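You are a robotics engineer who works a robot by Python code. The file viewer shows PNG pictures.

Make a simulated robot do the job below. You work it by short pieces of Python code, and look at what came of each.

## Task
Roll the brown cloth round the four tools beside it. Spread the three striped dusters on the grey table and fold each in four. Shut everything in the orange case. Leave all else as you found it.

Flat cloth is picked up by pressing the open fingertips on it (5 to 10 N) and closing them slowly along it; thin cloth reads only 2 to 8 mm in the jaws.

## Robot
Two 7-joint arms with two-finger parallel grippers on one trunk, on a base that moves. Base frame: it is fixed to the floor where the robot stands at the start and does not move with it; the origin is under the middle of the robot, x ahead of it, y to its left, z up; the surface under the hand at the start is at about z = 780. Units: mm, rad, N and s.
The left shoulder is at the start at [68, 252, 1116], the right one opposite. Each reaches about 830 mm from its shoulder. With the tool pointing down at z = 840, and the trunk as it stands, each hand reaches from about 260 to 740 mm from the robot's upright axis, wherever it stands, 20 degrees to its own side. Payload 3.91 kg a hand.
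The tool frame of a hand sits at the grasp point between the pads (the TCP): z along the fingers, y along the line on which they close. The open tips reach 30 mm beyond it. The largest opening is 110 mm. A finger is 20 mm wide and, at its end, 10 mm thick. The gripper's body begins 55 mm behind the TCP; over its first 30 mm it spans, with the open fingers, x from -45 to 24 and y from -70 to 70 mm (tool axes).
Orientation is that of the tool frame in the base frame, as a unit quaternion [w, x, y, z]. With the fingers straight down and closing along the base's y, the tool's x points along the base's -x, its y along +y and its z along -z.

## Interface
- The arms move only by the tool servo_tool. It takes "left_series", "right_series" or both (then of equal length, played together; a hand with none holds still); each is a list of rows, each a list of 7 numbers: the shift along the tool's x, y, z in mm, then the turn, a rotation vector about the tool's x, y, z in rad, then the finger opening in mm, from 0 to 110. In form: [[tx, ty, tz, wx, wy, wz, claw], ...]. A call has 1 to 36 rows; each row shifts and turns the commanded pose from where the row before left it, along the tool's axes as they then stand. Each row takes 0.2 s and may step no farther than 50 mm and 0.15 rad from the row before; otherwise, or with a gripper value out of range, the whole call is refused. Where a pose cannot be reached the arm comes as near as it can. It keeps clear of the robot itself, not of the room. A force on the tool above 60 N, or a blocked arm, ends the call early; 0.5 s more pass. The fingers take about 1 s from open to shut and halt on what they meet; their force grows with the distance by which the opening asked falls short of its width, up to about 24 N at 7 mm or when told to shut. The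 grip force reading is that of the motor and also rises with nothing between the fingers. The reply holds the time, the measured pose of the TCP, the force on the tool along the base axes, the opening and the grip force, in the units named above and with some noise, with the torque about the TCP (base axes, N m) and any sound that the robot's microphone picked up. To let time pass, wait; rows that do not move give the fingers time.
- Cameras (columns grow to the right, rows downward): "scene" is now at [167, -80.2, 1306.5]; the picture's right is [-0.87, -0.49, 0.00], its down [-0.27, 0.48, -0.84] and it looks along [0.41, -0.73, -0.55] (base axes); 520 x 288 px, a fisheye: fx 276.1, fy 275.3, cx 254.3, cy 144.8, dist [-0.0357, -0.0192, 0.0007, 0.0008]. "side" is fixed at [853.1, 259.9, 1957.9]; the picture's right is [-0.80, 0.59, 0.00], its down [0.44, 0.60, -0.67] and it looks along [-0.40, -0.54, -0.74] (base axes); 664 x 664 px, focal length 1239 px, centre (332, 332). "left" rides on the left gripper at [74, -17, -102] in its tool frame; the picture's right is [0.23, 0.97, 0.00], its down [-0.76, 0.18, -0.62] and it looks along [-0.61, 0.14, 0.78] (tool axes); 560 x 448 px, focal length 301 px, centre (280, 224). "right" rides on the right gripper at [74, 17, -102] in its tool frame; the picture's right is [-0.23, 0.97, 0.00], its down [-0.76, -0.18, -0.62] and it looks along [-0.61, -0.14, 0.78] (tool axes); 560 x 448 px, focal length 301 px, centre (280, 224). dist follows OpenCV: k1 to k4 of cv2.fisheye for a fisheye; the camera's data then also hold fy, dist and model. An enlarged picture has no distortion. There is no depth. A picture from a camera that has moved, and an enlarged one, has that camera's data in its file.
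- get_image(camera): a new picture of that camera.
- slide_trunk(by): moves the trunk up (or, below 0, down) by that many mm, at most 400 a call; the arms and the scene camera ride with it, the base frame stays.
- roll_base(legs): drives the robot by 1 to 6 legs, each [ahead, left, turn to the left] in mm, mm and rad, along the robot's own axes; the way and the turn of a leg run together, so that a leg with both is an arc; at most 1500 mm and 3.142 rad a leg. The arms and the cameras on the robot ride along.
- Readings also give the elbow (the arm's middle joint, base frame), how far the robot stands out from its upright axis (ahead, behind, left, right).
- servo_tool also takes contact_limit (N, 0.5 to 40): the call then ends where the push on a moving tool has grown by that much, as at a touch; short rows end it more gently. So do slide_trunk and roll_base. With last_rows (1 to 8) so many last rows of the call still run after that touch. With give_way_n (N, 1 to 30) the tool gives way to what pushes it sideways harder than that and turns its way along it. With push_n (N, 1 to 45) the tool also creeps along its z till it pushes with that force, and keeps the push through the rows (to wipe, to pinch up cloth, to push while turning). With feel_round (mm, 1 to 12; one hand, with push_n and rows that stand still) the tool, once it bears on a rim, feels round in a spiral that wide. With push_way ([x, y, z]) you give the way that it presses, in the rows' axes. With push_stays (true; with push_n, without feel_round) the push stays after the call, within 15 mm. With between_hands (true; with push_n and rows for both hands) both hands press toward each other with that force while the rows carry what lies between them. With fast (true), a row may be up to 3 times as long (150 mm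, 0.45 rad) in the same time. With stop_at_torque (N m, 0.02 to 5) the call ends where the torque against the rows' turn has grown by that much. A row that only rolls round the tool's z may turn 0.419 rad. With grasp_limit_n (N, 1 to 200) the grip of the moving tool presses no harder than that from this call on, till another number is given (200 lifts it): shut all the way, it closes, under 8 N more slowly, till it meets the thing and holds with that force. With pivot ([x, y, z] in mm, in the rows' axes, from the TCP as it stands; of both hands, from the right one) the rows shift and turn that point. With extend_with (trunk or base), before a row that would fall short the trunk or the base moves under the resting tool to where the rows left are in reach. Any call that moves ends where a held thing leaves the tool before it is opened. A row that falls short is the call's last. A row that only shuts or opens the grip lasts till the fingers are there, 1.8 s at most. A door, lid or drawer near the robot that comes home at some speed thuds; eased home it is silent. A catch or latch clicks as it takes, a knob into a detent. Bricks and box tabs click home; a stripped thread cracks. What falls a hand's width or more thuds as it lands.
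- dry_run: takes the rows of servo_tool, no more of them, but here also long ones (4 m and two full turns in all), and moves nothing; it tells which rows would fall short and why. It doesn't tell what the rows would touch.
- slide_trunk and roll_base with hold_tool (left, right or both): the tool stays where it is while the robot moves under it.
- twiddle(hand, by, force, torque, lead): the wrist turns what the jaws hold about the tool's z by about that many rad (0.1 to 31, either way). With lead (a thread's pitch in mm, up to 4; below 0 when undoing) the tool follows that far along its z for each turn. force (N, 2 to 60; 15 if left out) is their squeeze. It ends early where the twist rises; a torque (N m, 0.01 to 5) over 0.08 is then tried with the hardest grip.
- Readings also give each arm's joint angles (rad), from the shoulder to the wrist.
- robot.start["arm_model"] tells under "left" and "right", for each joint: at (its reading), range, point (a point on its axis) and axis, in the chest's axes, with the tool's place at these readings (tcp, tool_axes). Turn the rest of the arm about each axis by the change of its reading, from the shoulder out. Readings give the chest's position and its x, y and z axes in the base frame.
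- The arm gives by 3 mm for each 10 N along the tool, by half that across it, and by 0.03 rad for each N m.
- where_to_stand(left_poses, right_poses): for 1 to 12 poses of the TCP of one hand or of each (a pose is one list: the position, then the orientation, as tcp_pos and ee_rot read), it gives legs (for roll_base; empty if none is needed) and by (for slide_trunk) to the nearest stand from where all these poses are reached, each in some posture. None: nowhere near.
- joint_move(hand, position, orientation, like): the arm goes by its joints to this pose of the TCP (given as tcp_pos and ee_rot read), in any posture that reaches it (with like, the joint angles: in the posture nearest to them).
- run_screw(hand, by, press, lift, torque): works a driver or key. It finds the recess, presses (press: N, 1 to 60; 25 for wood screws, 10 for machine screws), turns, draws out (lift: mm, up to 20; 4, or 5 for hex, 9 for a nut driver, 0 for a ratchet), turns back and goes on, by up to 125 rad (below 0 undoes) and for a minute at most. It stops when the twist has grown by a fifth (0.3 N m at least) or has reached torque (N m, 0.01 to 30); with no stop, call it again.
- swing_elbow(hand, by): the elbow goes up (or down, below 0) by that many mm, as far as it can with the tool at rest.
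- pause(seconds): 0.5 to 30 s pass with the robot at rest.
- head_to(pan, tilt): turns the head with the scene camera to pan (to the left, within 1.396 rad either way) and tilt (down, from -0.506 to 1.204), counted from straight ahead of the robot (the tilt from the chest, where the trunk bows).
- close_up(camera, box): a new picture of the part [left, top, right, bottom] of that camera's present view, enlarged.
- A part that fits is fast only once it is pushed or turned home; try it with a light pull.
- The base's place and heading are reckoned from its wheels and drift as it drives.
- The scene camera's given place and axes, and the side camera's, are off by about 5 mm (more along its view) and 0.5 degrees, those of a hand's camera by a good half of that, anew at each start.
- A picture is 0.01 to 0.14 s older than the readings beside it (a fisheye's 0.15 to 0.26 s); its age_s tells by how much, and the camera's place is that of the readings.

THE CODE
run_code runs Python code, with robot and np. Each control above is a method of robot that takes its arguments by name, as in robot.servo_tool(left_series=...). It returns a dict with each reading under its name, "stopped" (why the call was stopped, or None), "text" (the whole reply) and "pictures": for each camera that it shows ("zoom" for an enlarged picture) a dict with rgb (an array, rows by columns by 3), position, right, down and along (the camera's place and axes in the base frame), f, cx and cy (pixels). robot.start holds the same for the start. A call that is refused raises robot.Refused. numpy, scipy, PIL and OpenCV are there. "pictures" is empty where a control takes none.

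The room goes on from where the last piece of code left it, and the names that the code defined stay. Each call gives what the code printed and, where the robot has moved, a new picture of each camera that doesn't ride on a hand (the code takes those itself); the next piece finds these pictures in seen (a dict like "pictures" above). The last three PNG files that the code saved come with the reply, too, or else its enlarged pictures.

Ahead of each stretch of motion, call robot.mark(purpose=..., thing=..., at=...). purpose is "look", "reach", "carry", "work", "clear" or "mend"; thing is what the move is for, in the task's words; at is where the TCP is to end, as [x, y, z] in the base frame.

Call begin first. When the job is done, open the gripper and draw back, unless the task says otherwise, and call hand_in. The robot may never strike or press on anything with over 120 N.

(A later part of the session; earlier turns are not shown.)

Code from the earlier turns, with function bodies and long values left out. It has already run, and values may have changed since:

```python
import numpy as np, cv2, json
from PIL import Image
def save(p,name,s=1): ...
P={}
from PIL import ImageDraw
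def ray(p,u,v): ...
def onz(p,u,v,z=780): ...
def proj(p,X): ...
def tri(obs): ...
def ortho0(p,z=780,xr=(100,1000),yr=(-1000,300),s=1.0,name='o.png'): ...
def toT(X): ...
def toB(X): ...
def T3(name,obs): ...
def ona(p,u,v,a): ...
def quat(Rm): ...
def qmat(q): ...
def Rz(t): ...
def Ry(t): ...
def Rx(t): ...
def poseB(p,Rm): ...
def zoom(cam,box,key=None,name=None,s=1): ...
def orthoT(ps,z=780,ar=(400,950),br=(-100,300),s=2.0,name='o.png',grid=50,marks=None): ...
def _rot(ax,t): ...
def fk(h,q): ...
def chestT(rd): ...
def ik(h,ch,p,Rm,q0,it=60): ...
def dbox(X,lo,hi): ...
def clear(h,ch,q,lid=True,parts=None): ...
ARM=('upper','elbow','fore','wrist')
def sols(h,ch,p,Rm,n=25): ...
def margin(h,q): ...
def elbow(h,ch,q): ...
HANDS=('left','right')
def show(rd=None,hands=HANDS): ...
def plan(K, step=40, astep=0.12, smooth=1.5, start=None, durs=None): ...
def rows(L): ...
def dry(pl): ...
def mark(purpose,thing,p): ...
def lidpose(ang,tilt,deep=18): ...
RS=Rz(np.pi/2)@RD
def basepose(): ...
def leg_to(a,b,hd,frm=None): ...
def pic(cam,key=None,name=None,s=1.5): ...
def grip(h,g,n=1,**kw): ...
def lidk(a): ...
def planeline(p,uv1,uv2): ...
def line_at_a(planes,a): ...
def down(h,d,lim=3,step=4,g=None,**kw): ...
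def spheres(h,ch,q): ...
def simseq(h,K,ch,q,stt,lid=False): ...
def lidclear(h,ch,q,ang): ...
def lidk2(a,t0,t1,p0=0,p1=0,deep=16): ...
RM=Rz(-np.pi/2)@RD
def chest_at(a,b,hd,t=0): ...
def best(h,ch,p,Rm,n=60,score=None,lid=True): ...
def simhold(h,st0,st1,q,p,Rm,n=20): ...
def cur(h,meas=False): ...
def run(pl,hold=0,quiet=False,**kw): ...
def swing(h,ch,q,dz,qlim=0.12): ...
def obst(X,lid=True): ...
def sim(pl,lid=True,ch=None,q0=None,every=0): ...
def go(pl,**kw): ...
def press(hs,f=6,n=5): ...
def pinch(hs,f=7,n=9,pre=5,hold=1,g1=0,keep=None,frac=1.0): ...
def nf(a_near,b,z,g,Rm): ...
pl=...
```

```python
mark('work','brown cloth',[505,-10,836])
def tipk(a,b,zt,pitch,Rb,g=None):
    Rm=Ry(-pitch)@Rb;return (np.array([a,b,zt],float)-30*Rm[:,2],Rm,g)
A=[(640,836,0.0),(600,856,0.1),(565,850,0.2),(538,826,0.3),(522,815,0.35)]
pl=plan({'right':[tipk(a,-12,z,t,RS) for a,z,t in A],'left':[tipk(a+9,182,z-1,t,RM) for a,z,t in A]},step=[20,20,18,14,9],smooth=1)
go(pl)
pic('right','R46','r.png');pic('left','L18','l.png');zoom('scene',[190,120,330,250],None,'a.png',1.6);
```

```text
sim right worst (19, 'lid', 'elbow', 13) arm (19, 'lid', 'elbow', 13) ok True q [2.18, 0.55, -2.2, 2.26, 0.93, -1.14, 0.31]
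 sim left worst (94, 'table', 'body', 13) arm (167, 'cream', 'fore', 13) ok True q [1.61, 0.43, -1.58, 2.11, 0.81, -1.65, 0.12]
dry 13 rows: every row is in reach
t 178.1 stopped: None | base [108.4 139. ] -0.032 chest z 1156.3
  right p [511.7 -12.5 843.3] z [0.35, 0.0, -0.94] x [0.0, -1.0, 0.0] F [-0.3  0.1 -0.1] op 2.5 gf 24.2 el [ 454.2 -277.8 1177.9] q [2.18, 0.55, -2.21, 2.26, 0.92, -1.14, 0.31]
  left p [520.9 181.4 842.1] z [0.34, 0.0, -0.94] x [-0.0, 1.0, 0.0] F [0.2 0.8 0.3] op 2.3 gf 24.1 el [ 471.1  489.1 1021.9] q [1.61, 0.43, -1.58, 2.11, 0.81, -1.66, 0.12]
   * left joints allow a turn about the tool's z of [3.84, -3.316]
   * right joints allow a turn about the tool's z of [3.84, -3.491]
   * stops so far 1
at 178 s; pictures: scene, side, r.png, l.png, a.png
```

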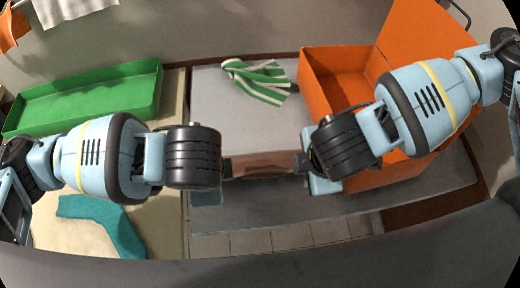

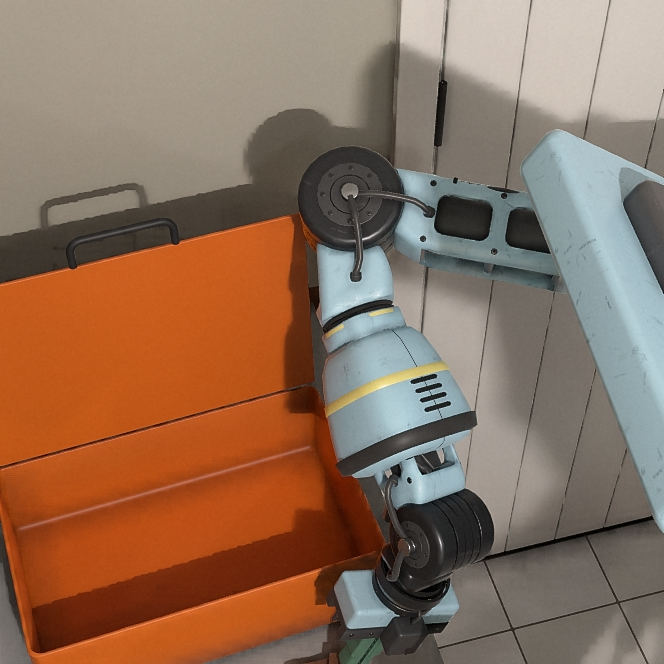

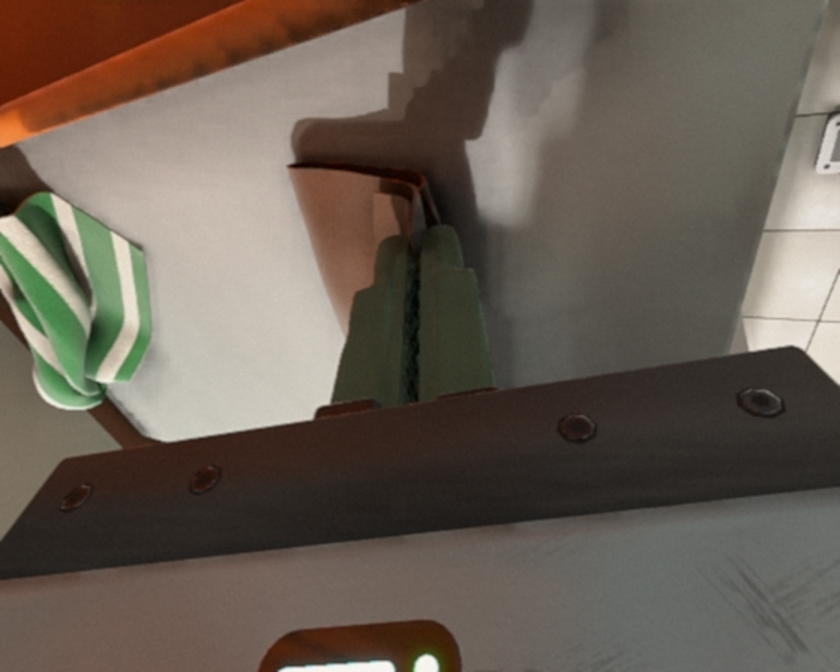

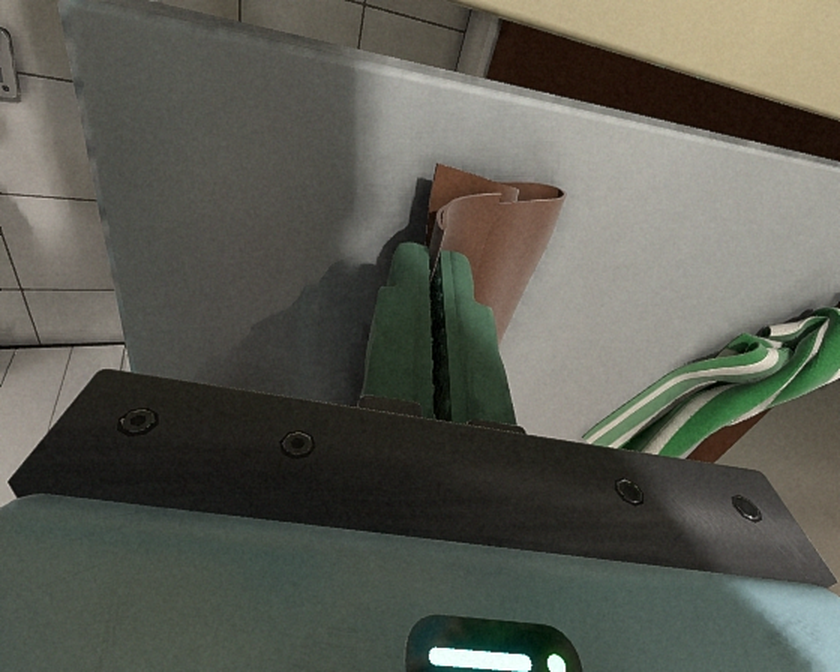

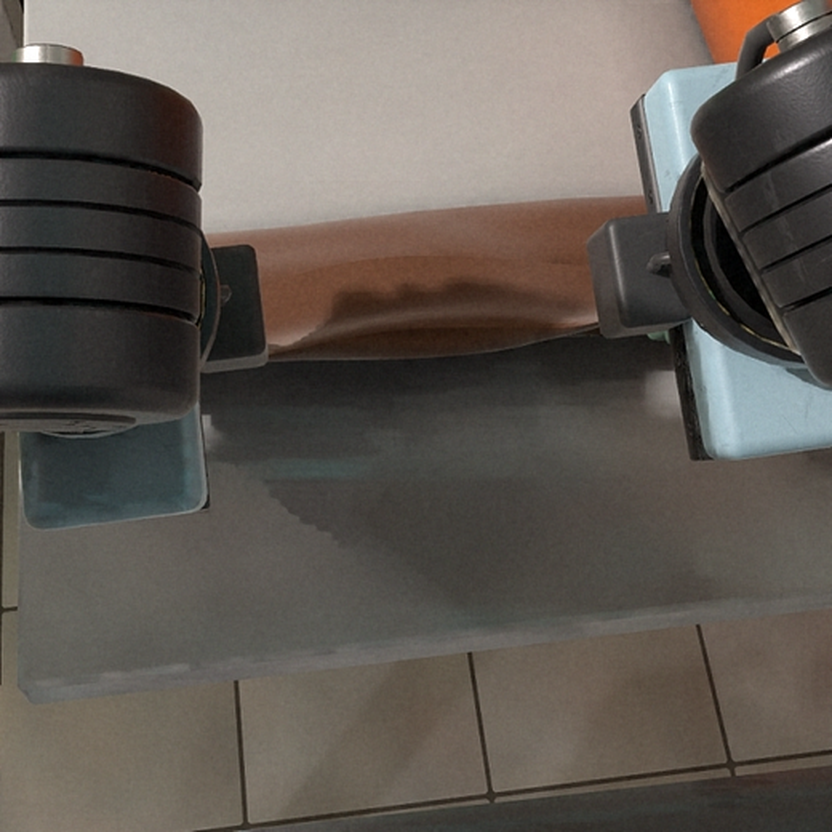

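```python
A=[(510,807,0.4),(501,796,0.42)]
pl=plan({'right':[tipk(a,-12,z,t,RS) for a,z,t in A],'left':[tipk(a+9,182,z-1,t,RM) for a,z,t in A]},step=7,smooth=1)
go(pl)
pic('right','R47','r.png');pic('left','L19','l.png');
```

```text
sim right worst (10, 'lid', 'elbow', 6) arm (10, 'lid', 'elbow', 6) ok True q [2.1, 0.53, -2.25, 2.33, 0.73, -1.23, 0.46]
 sim left worst (70, 'table', 'body', 6) arm (145, 'cream', 'fore', 6) ok True q [1.56, 0.42, -1.66, 2.17, 0.66, -1.68, 0.2]
dry 6 rows: every row is in reach
t 179.8 stopped: None | base [108.5 139.1] -0.03 chest z 1156.3
  right p [488.9 -12.1 822.8] z [0.41, -0.0, -0.91] x [0.0, -1.0, 0.0] F [-0.1  0.3 -0.1] op 2.5 gf 23.9 el [ 457.8 -273.4 1152.9] q [2.1, 0.53, -2.24, 2.33, 0.73, -1.23, 0.45]
  left p [497.4 182.4 823. ] z [0.4, -0.0, -0.91] x [-0.0, 1.0, -0.0] F [0.3 0.8 0.5] op 2.3 gf 23.9 el [ 463.6  488.4 1005. ] q [1.56, 0.42, -1.66, 2.17, 0.66, -1.68, 0.2]
   * left joints allow a turn about the tool's z of [4.014, -4.014]
   * right joints allow a turn about the tool's z of [4.363, -3.665]
   * stops so far 1
at 180 s; pictures: scene, side, r.png, l.png
```

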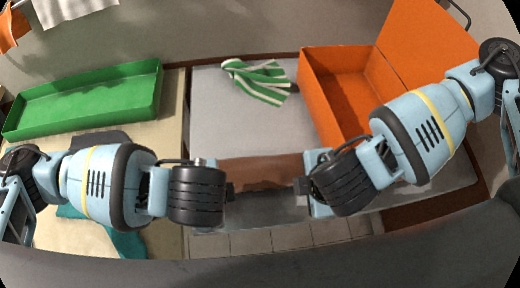

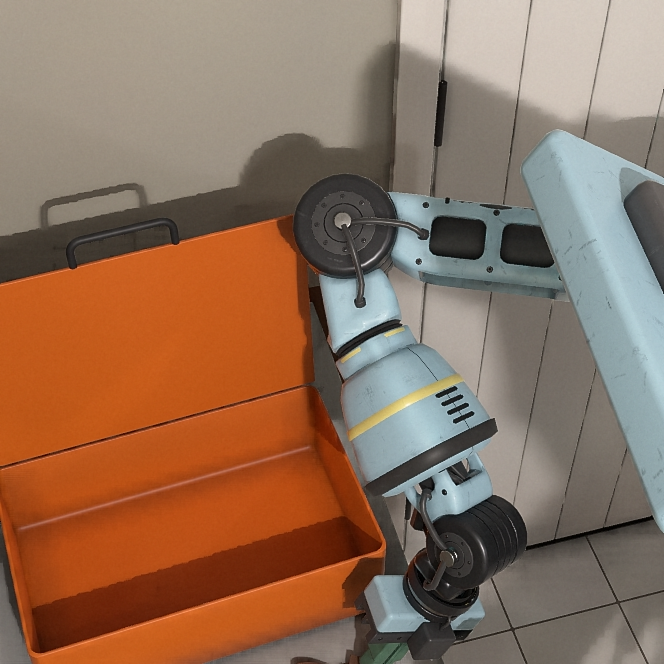

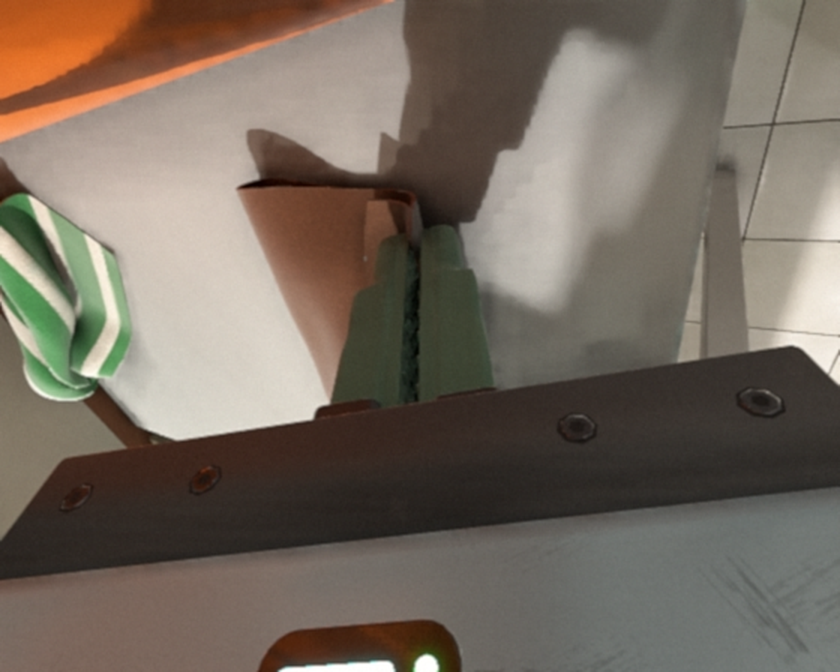

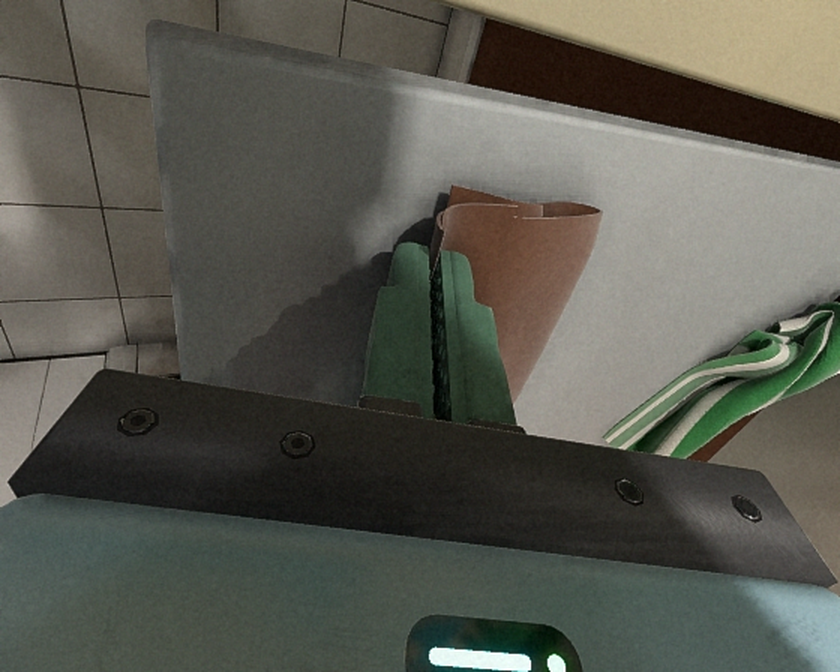

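```python
mark('clear','brown cloth',[500,-10,900])
pl=plan({'right':[tipk(493,-12,799,0.42,RS,24),tipk(484,-12,835,0.35,RS,28),tipk(515,-5,885,0.0,RS,60)],
         'left':[tipk(502,182,798,0.42,RM,24),tipk(493,184,834,0.35,RM,28),tipk(520,255,905,0.0,RM,50)]},step=[8,18,30],smooth=1,durs=[3,0,0])
go(pl)
pic('right','R48','r.png');pic('left','L20','l.png');zoom('scene',[190,120,330,250],'sc15','a.png',1.8);
```

```text
sim right worst (9, 'lid', 'elbow', 3) arm (9, 'lid', 'elbow', 3) ok True q [2.34, 0.56, -2.07, 2.1, 1.65, -1.16, -0.15]
 sim left worst (71, 'table', 'body', 0) arm (146, 'cream', 'fore', 0) ok True q [1.72, 0.63, -1.31, 2.12, 1.41, -1.76, -0.11]
Traceback (most recent call last):
  File "code79", line 5, in <module>
    go(pl)
    ~~^^^^
  File "code55", line 27, in go
    if sim(pl)<0: raise RuntimeError('too close in the model; not run')
                  ^^^^^^^^^^^^^^^^^^^^^^^^^^^^^^^^^^^^^^^^^^^^^^^^^^^^^
RuntimeError: too close in the model; not run
at 180 s; pictures: none, as the robot has not moved
```

```python
pl=plan({'right':[tipk(494,-10,802,0.38,RS,24),tipk(490,-4,838,0.25,RS,28),tipk(520,5,885,0.0,RS,60)],
         'left':[tipk(502,182,800,0.4,RM,24),tipk(496,186,836,0.28,RM,28),tipk(520,255,905,0.0,RM,50)]},step=[8,18,30],smooth=1,durs=[3,0,0])
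print(sim(pl))
if sim(pl)>-1.5 and dry(pl): run(pl)
pic('right','R48','r.png');pic('left','L20','l.png');zoom('scene',[190,120,330,250],'sc15','a.png',1.8);
```

```text
sim right worst (10, 'lid', 'elbow', 0) arm (10, 'lid', 'elbow', 0) ok True q [2.32, 0.53, -2.05, 2.07, 1.65, -1.17, -0.15]
 sim left worst (71, 'table', 'body', 0) arm (146, 'cream', 'fore', 0) ok True q [1.72, 0.63, -1.31, 2.12, 1.41, -1.76, -0.11]
0
 sim right worst (10, 'lid', 'elbow', 0) arm (10, 'lid', 'elbow', 0) ok True q [2.32, 0.53, -2.05, 2.07, 1.65, -1.17, -0.15]
 sim left worst (71, 'table', 'body', 0) arm (146, 'cream', 'fore', 0) ok True q [1.72, 0.63, -1.31, 2.12, 1.41, -1.76, -0.11]
dry 10 rows: every row is in reach
t 182.3 stopped: None | base [108.4 139. ] -0.03 chest z 1159.4
  right p [520.4   4.7 915.3] z [-0.0, 0.01, -1.0] x [-0.0, -1.0, -0.01] F [-0.3  0.2 -0.2] op 60.3 gf 0.1 el [ 448.8 -274.7 1219.1] q [2.29, 0.55, -2.03, 2.06, 1.64, -1.18, -0.15]
  left p [520.4 254.9 934.9] z [0.0, -0.0, -1.0] x [0.01, 1.0, -0.0] F [-0.2 -0.3 -0.1] op 49.9 gf 0.0 el [ 457.4  552.5 1075. ] q [1.72, 0.64, -1.32, 2.11, 1.4, -1.75, -0.11]
   * left joints allow a turn about the tool's z of [2.793, -3.142]
   * right joints allow a turn about the tool's z of [3.142, -2.793]
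   * stops so far 1
at 182 s; pictures: scene, side, r.png, l.png, a.png
```

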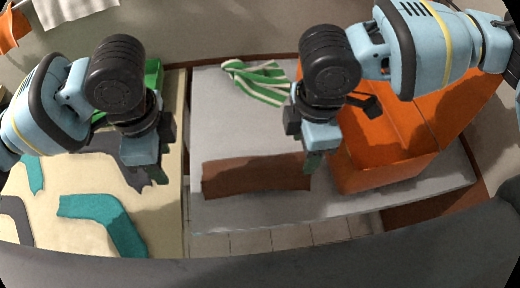

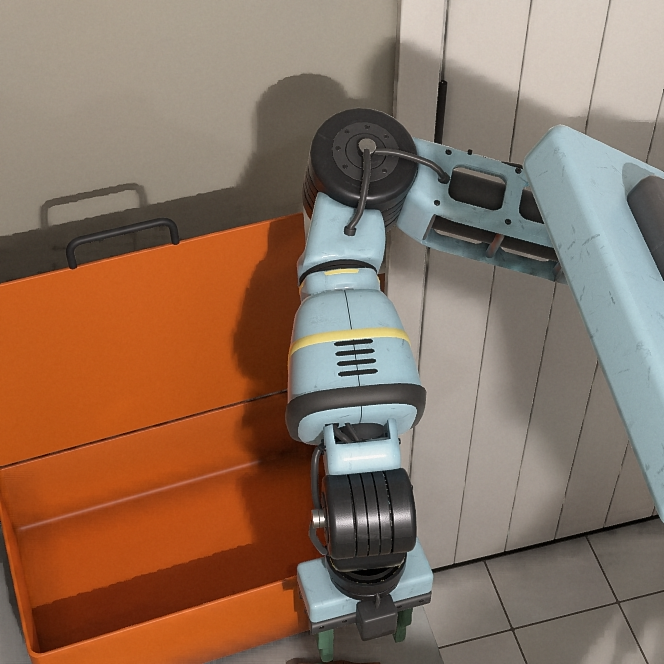

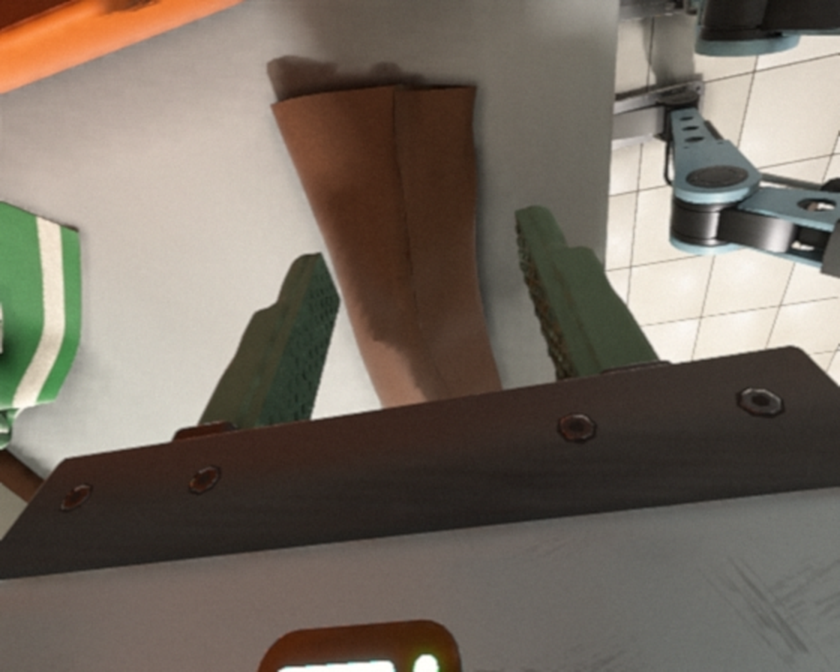

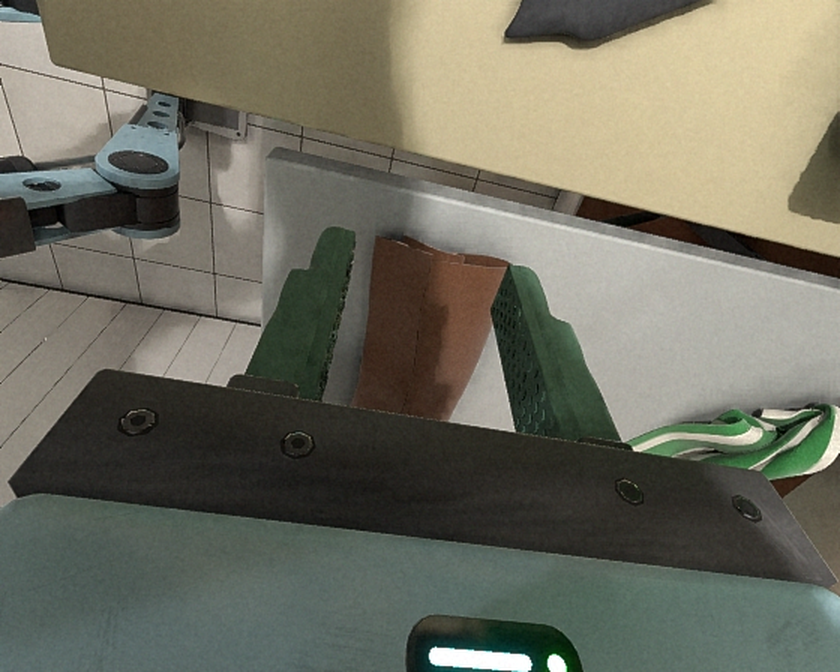

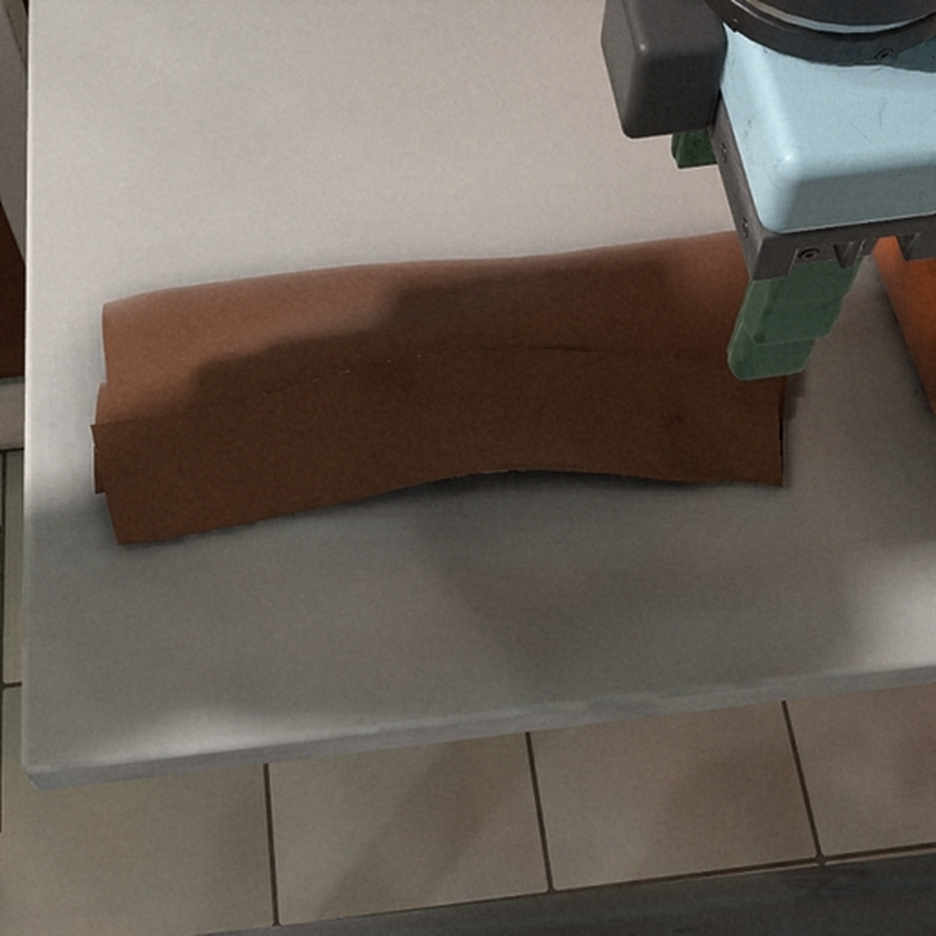

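```python
orthoT(P['sc15'],z=795,ar=(420,620),br=(-80,240),s=3,name='c.png',grid=20);
orthoT(P['R48'],z=792,ar=(420,620),br=(-80,240),s=3,name='d.png',grid=20);
zoom('left',[225,130,365,220],None,'b.png',1.6);
```

```text
at 182 s; pictures: c.png, d.png, b.png
```

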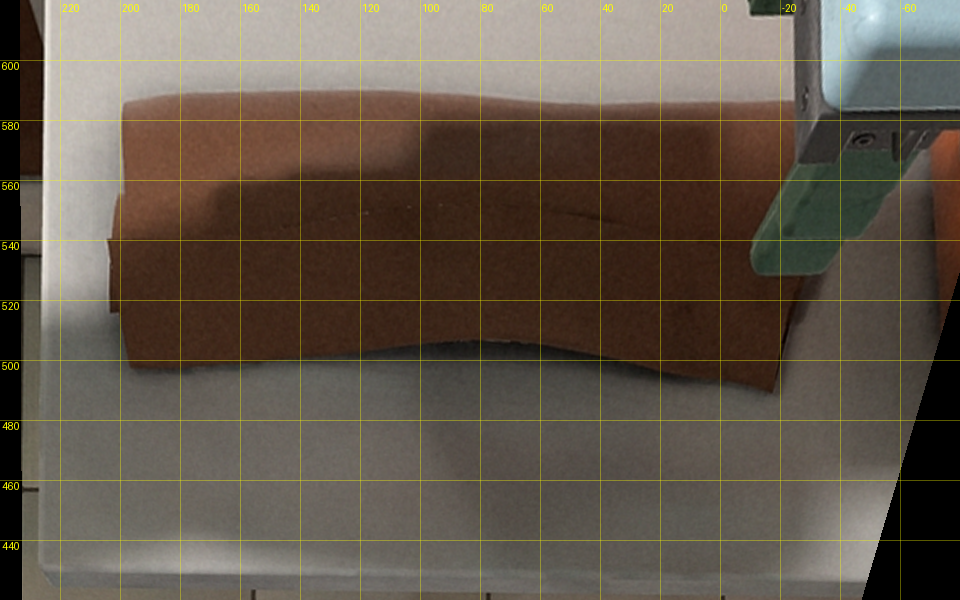

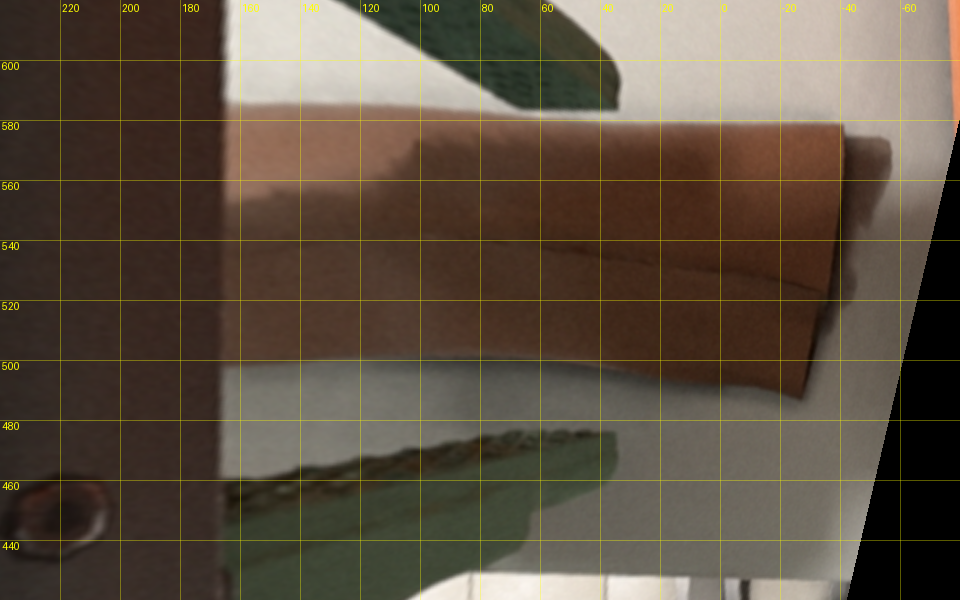

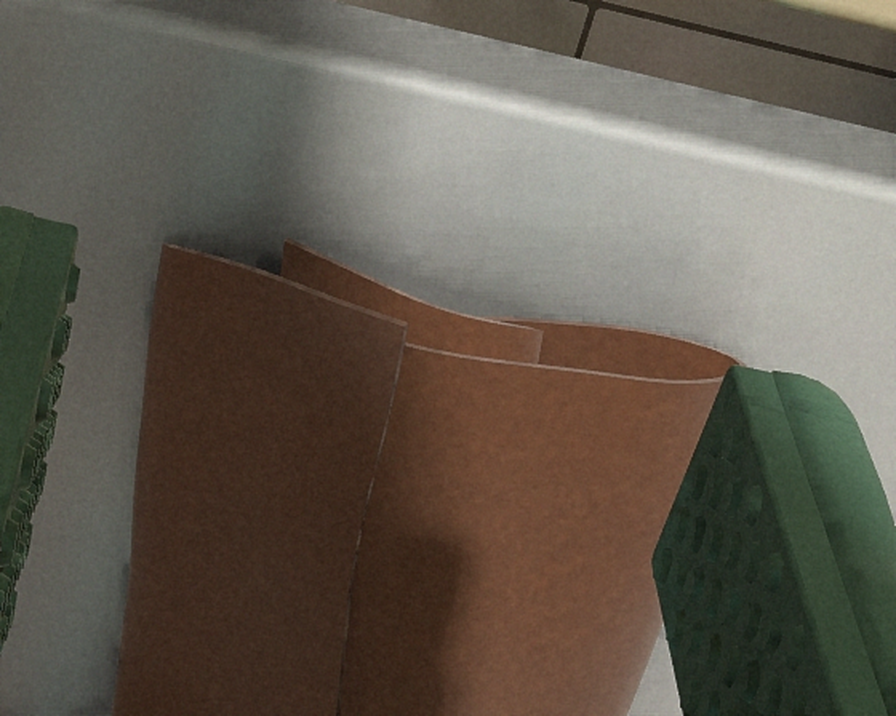

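```python
show()
```

```text
t 182.3 stopped: None | base [108.4 139. ] -0.03 chest z 1159.4
  left p [520.4 254.9 934.9] z [0.0, -0.0, -1.0] x [0.01, 1.0, -0.0] F [-0.2 -0.3 -0.1] op 49.9 gf 0.0 el [ 457.4  552.5 1075. ] q [1.72, 0.64, -1.32, 2.11, 1.4, -1.75, -0.11]
  right p [520.4   4.7 915.3] z [-0.0, 0.01, -1.0] x [-0.0, -1.0, -0.01] F [-0.3  0.2 -0.2] op 60.3 gf 0.1 el [ 448.8 -274.7 1219.1] q [2.29, 0.55, -2.03, 2.06, 1.64, -1.18, -0.15]
   * left joints allow a turn about the tool's z of [2.793, -3.142]
   * right joints allow a turn about the tool's z of [3.142, -2.793]
   * stops so far 1
at 182 s; pictures: none, as the robot has not moved
```

```python
pic('side','side','s.png',1.3)
zoom('scene',[190,60,330,250],'sz','z.png',1.5)
pic('right','r','r.png',1.5)
```

```text
at 182 s; pictures: s.png, z.png, r.png
```

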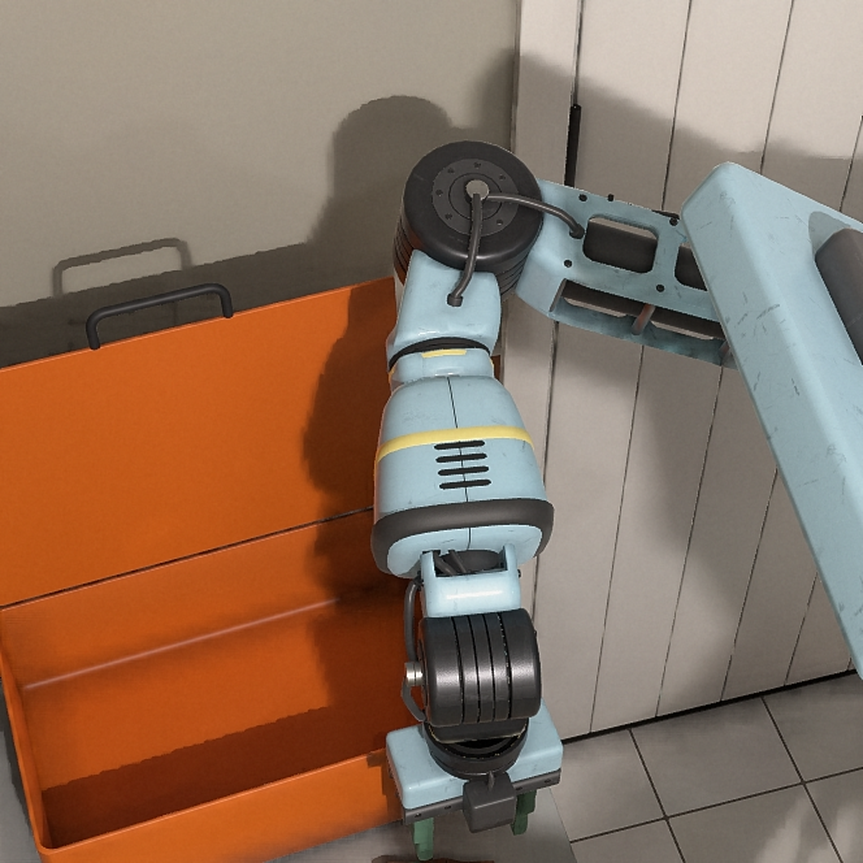

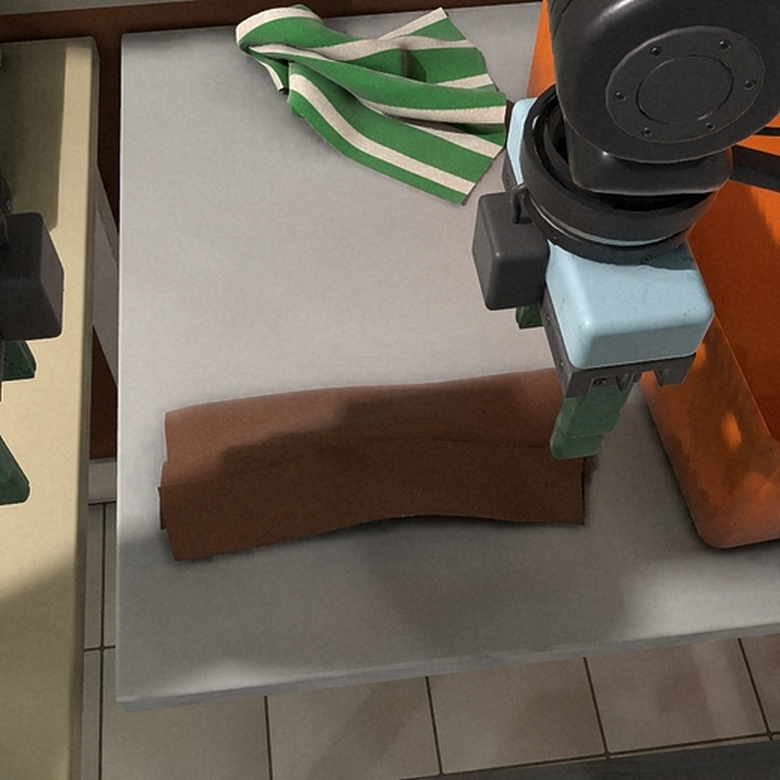

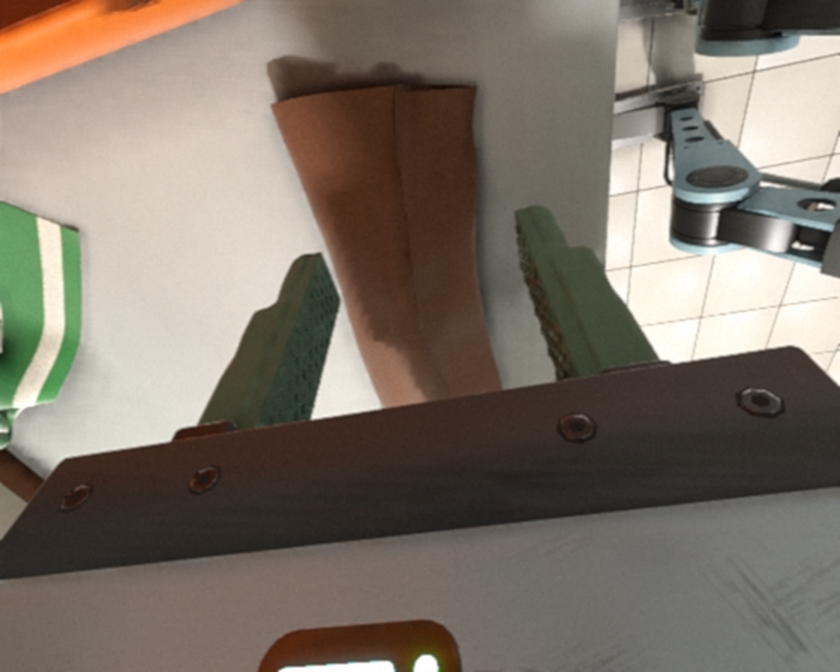

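```python
zoom('scene',[205,135,285,215],'sz2','z.png',1.2)
zoom('right',[160,20,360,220],'rz','r.png',1.2)
pic('left','l','l.png',1.5)
```

```text
at 182 s; pictures: z.png, r.png, l.png
```

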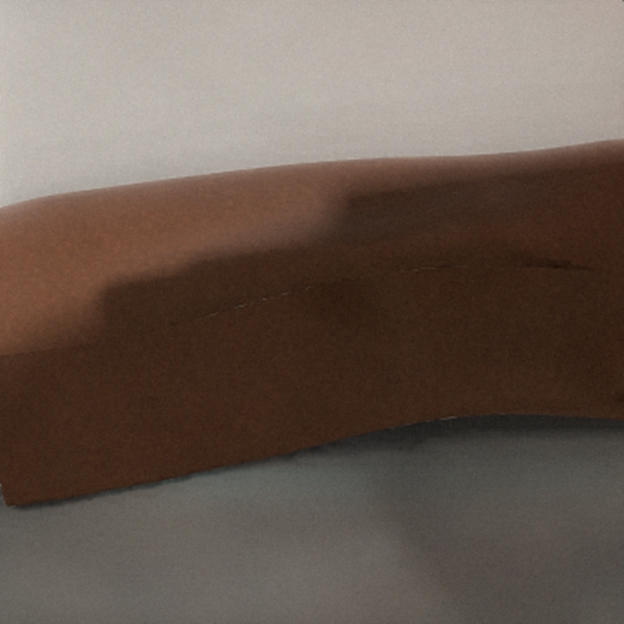

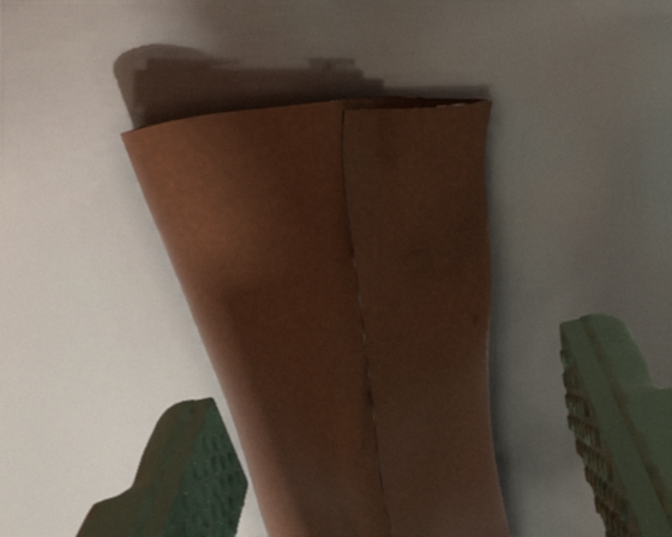

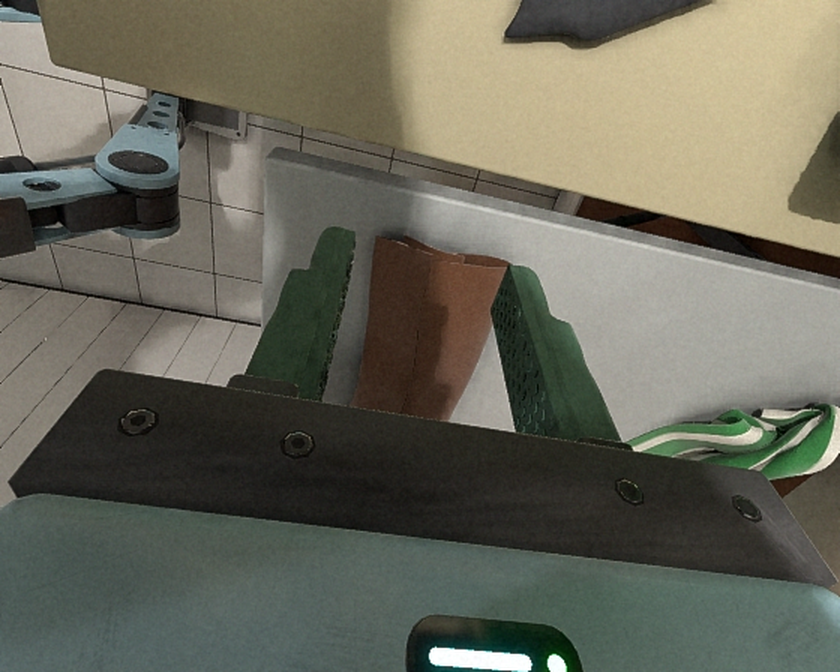

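```python
import os,glob
def sheet(keys,name,w=520,cols=3):
    ims=[Image.fromarray(P[k]['rgb'].astype(np.uint8)) for k in keys]
    ims=[im.resize((w,int(im.height*w/im.width))) for im in ims]
    H=max(im.height for im in ims);n=len(ims);rws=(n+cols-1)//cols
    out=Image.new('RGB',(w*cols,H*rws))
    for i,im in enumerate(ims):
        out.paste(im,((i%cols)*w,(i//cols)*H));ImageDraw.Draw(out).text(((i%cols)*w+4,(i//cols)*H+4),keys[i],fill=(255,255,0))
    out.save(name)
sheet(['sc6','sc7','sc8','sc9','sc10','sc11'],'a.png')
sheet(['sc12','sc13','sc14','sc15','R45','R47'],'b.png')
```

```text
at 182 s; pictures: a.png, b.png
```

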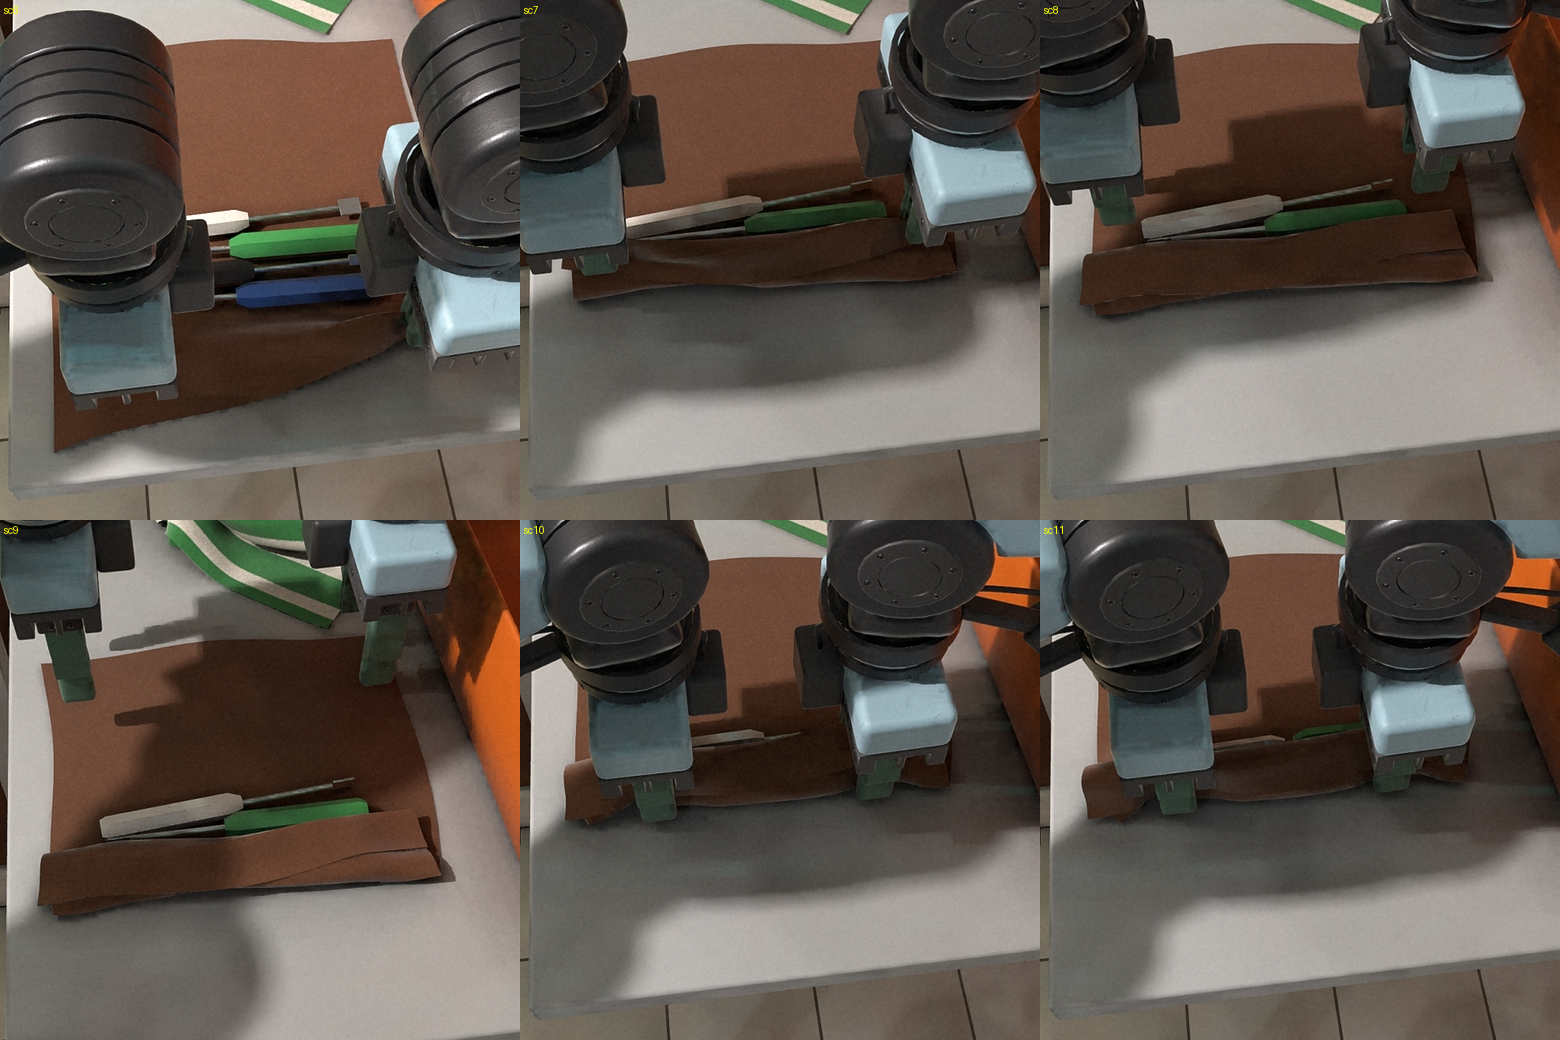

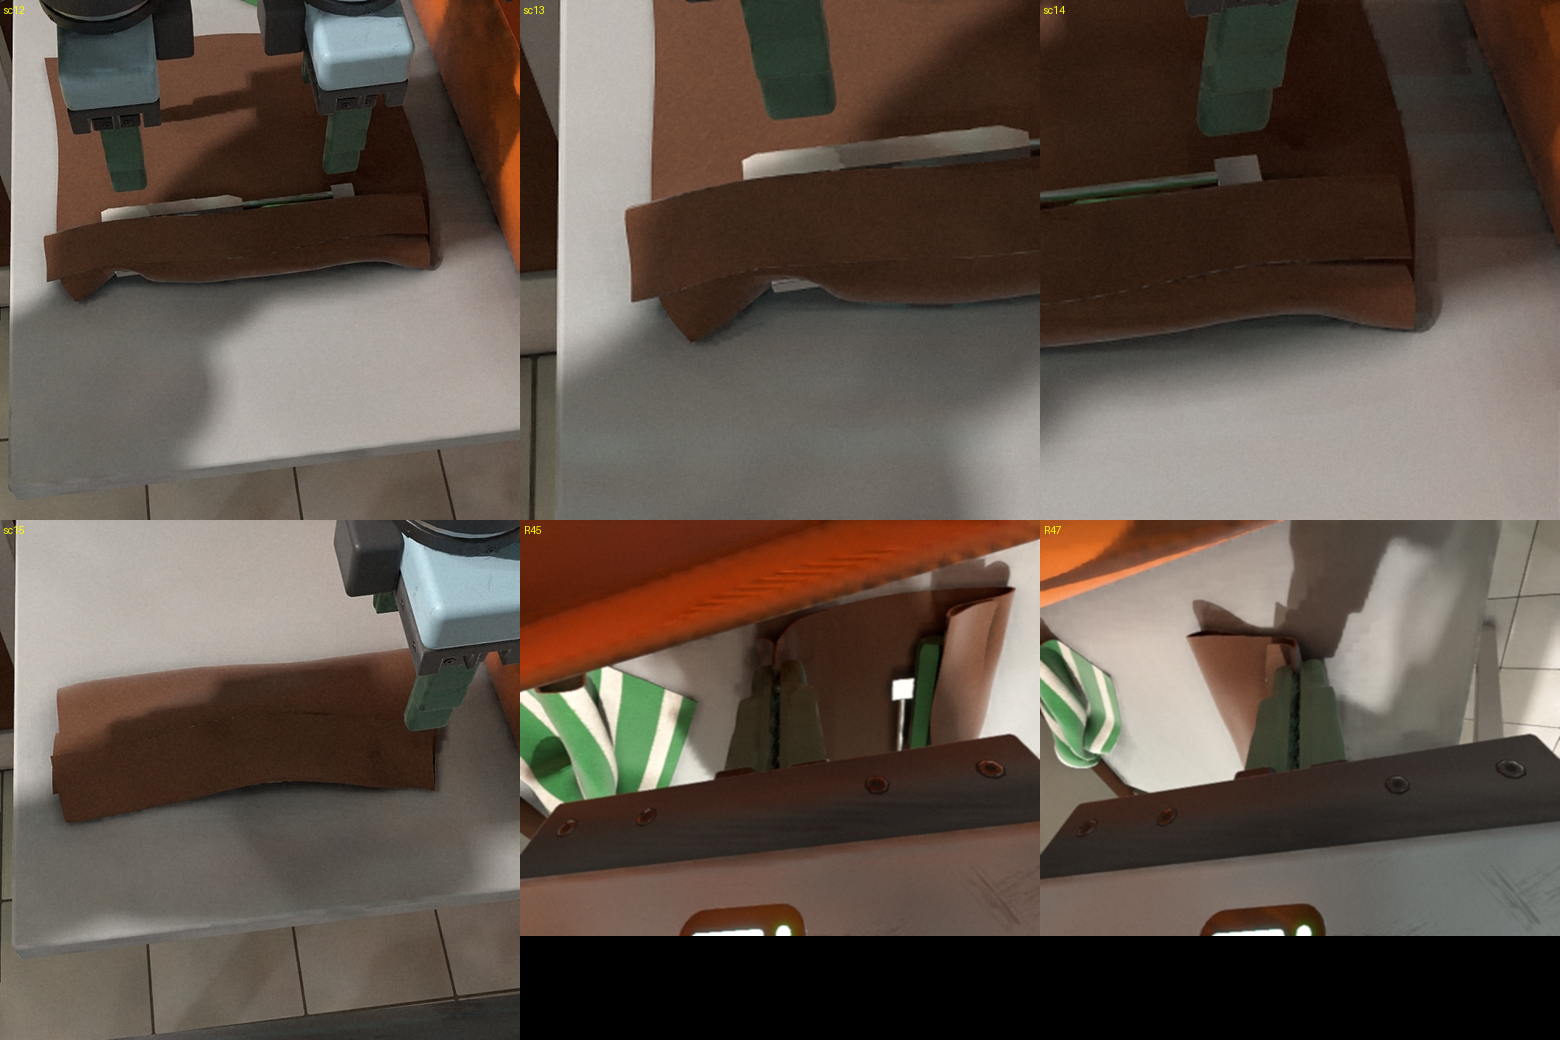

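```python
orthoT(P['sz'],z=785,ar=(400,650),br=(-90,250),s=3,name='a.png',grid=25)
orthoT(P['r'],z=785,ar=(400,650),br=(-90,250),s=3,name='b.png',grid=25)
print(ARM)
```

```text
('upper', 'elbow', 'fore', 'wrist')
at 182 s; pictures: a.png, b.png
```

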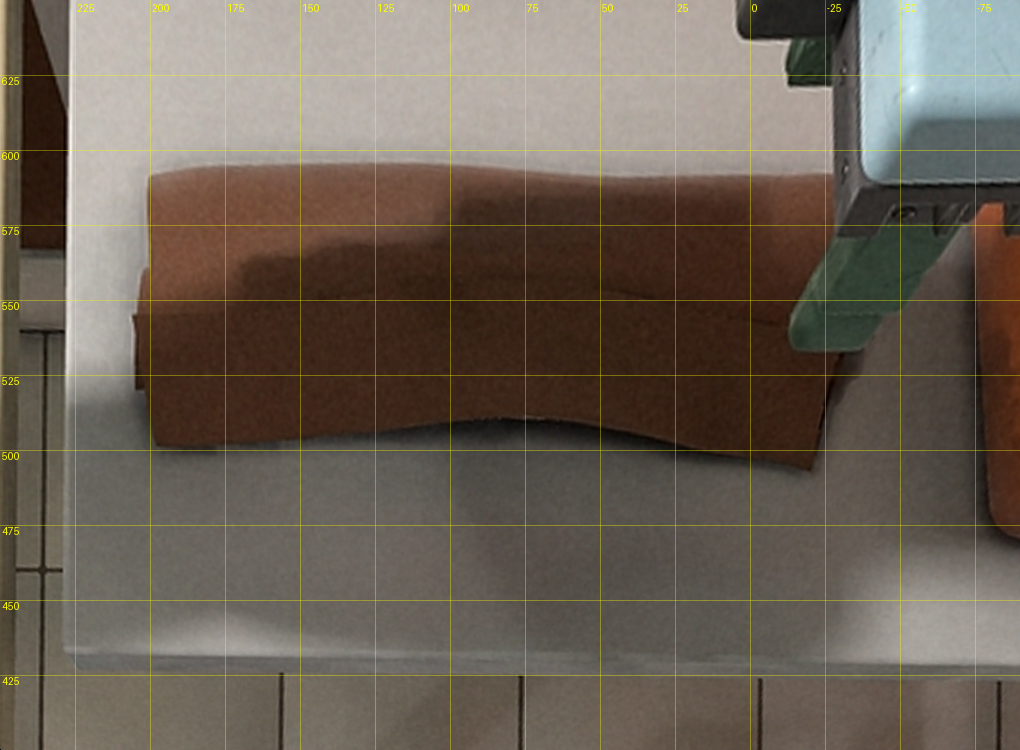

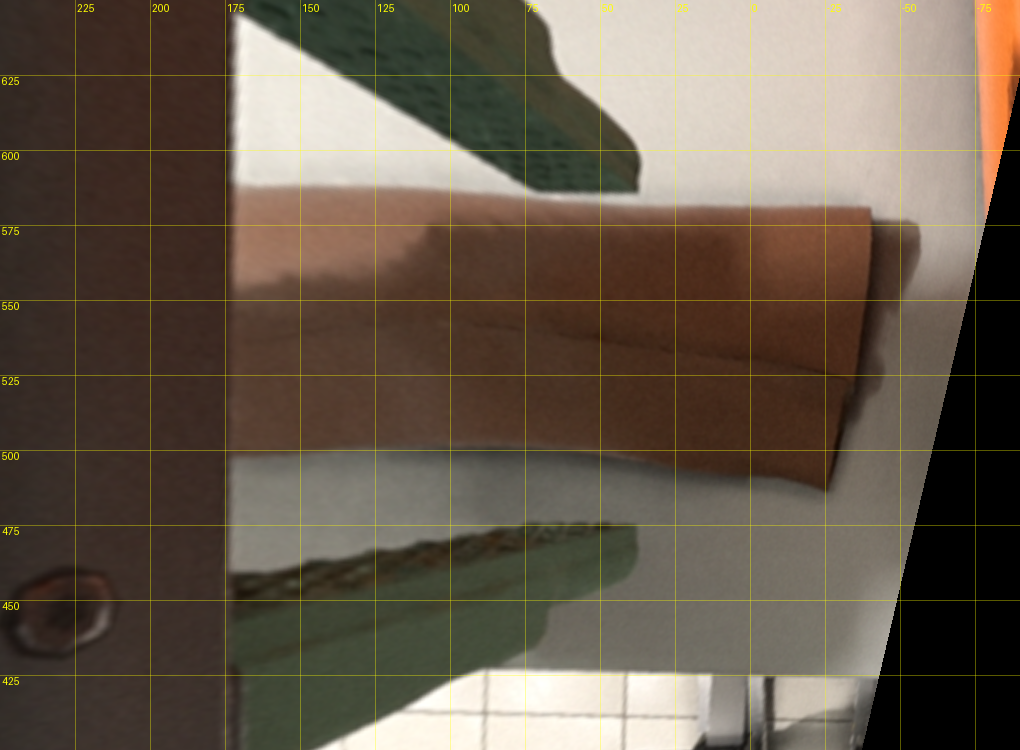

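```python
mark('reach','brown cloth roll',(542,84,814.5))
pl=plan({'right':[((540,78,885),RS,104),((542,84,850),RS,104),((542,84,814.5),RS,104)]},step=[35,25,14])
go(pl)
pic('right','R49','r.png',1.3)
zoom('scene',[190,90,330,230],'sc16','z.png',1.3)
```

```text
sim right worst (52, 'lid', 'elbow', 0) arm (52, 'lid', 'elbow', 0) ok True q [2.07, 0.25, -2.08, 1.76, 1.52, -1.07, -0.08]
dry 8 rows: every row is in reach
t 184.3 stopped: None | base [108.4 139. ] -0.03 chest z 1155.6
  right p [541.6  84.2 814.1] z [0.0, 0.0, -1.0] x [-0.0, -1.0, 0.0] F [-0.2  0.2  0. ] op 104.2 gf 0.1 el [ 491.  -180.5 1154.9] q [2.09, 0.24, -2.09, 1.77, 1.54, -1.06, -0.08]
   * right joints allow a turn about the tool's z of [3.142, -2.793]
   * stops so far 1
at 184 s; pictures: scene, side, r.png, z.png
```

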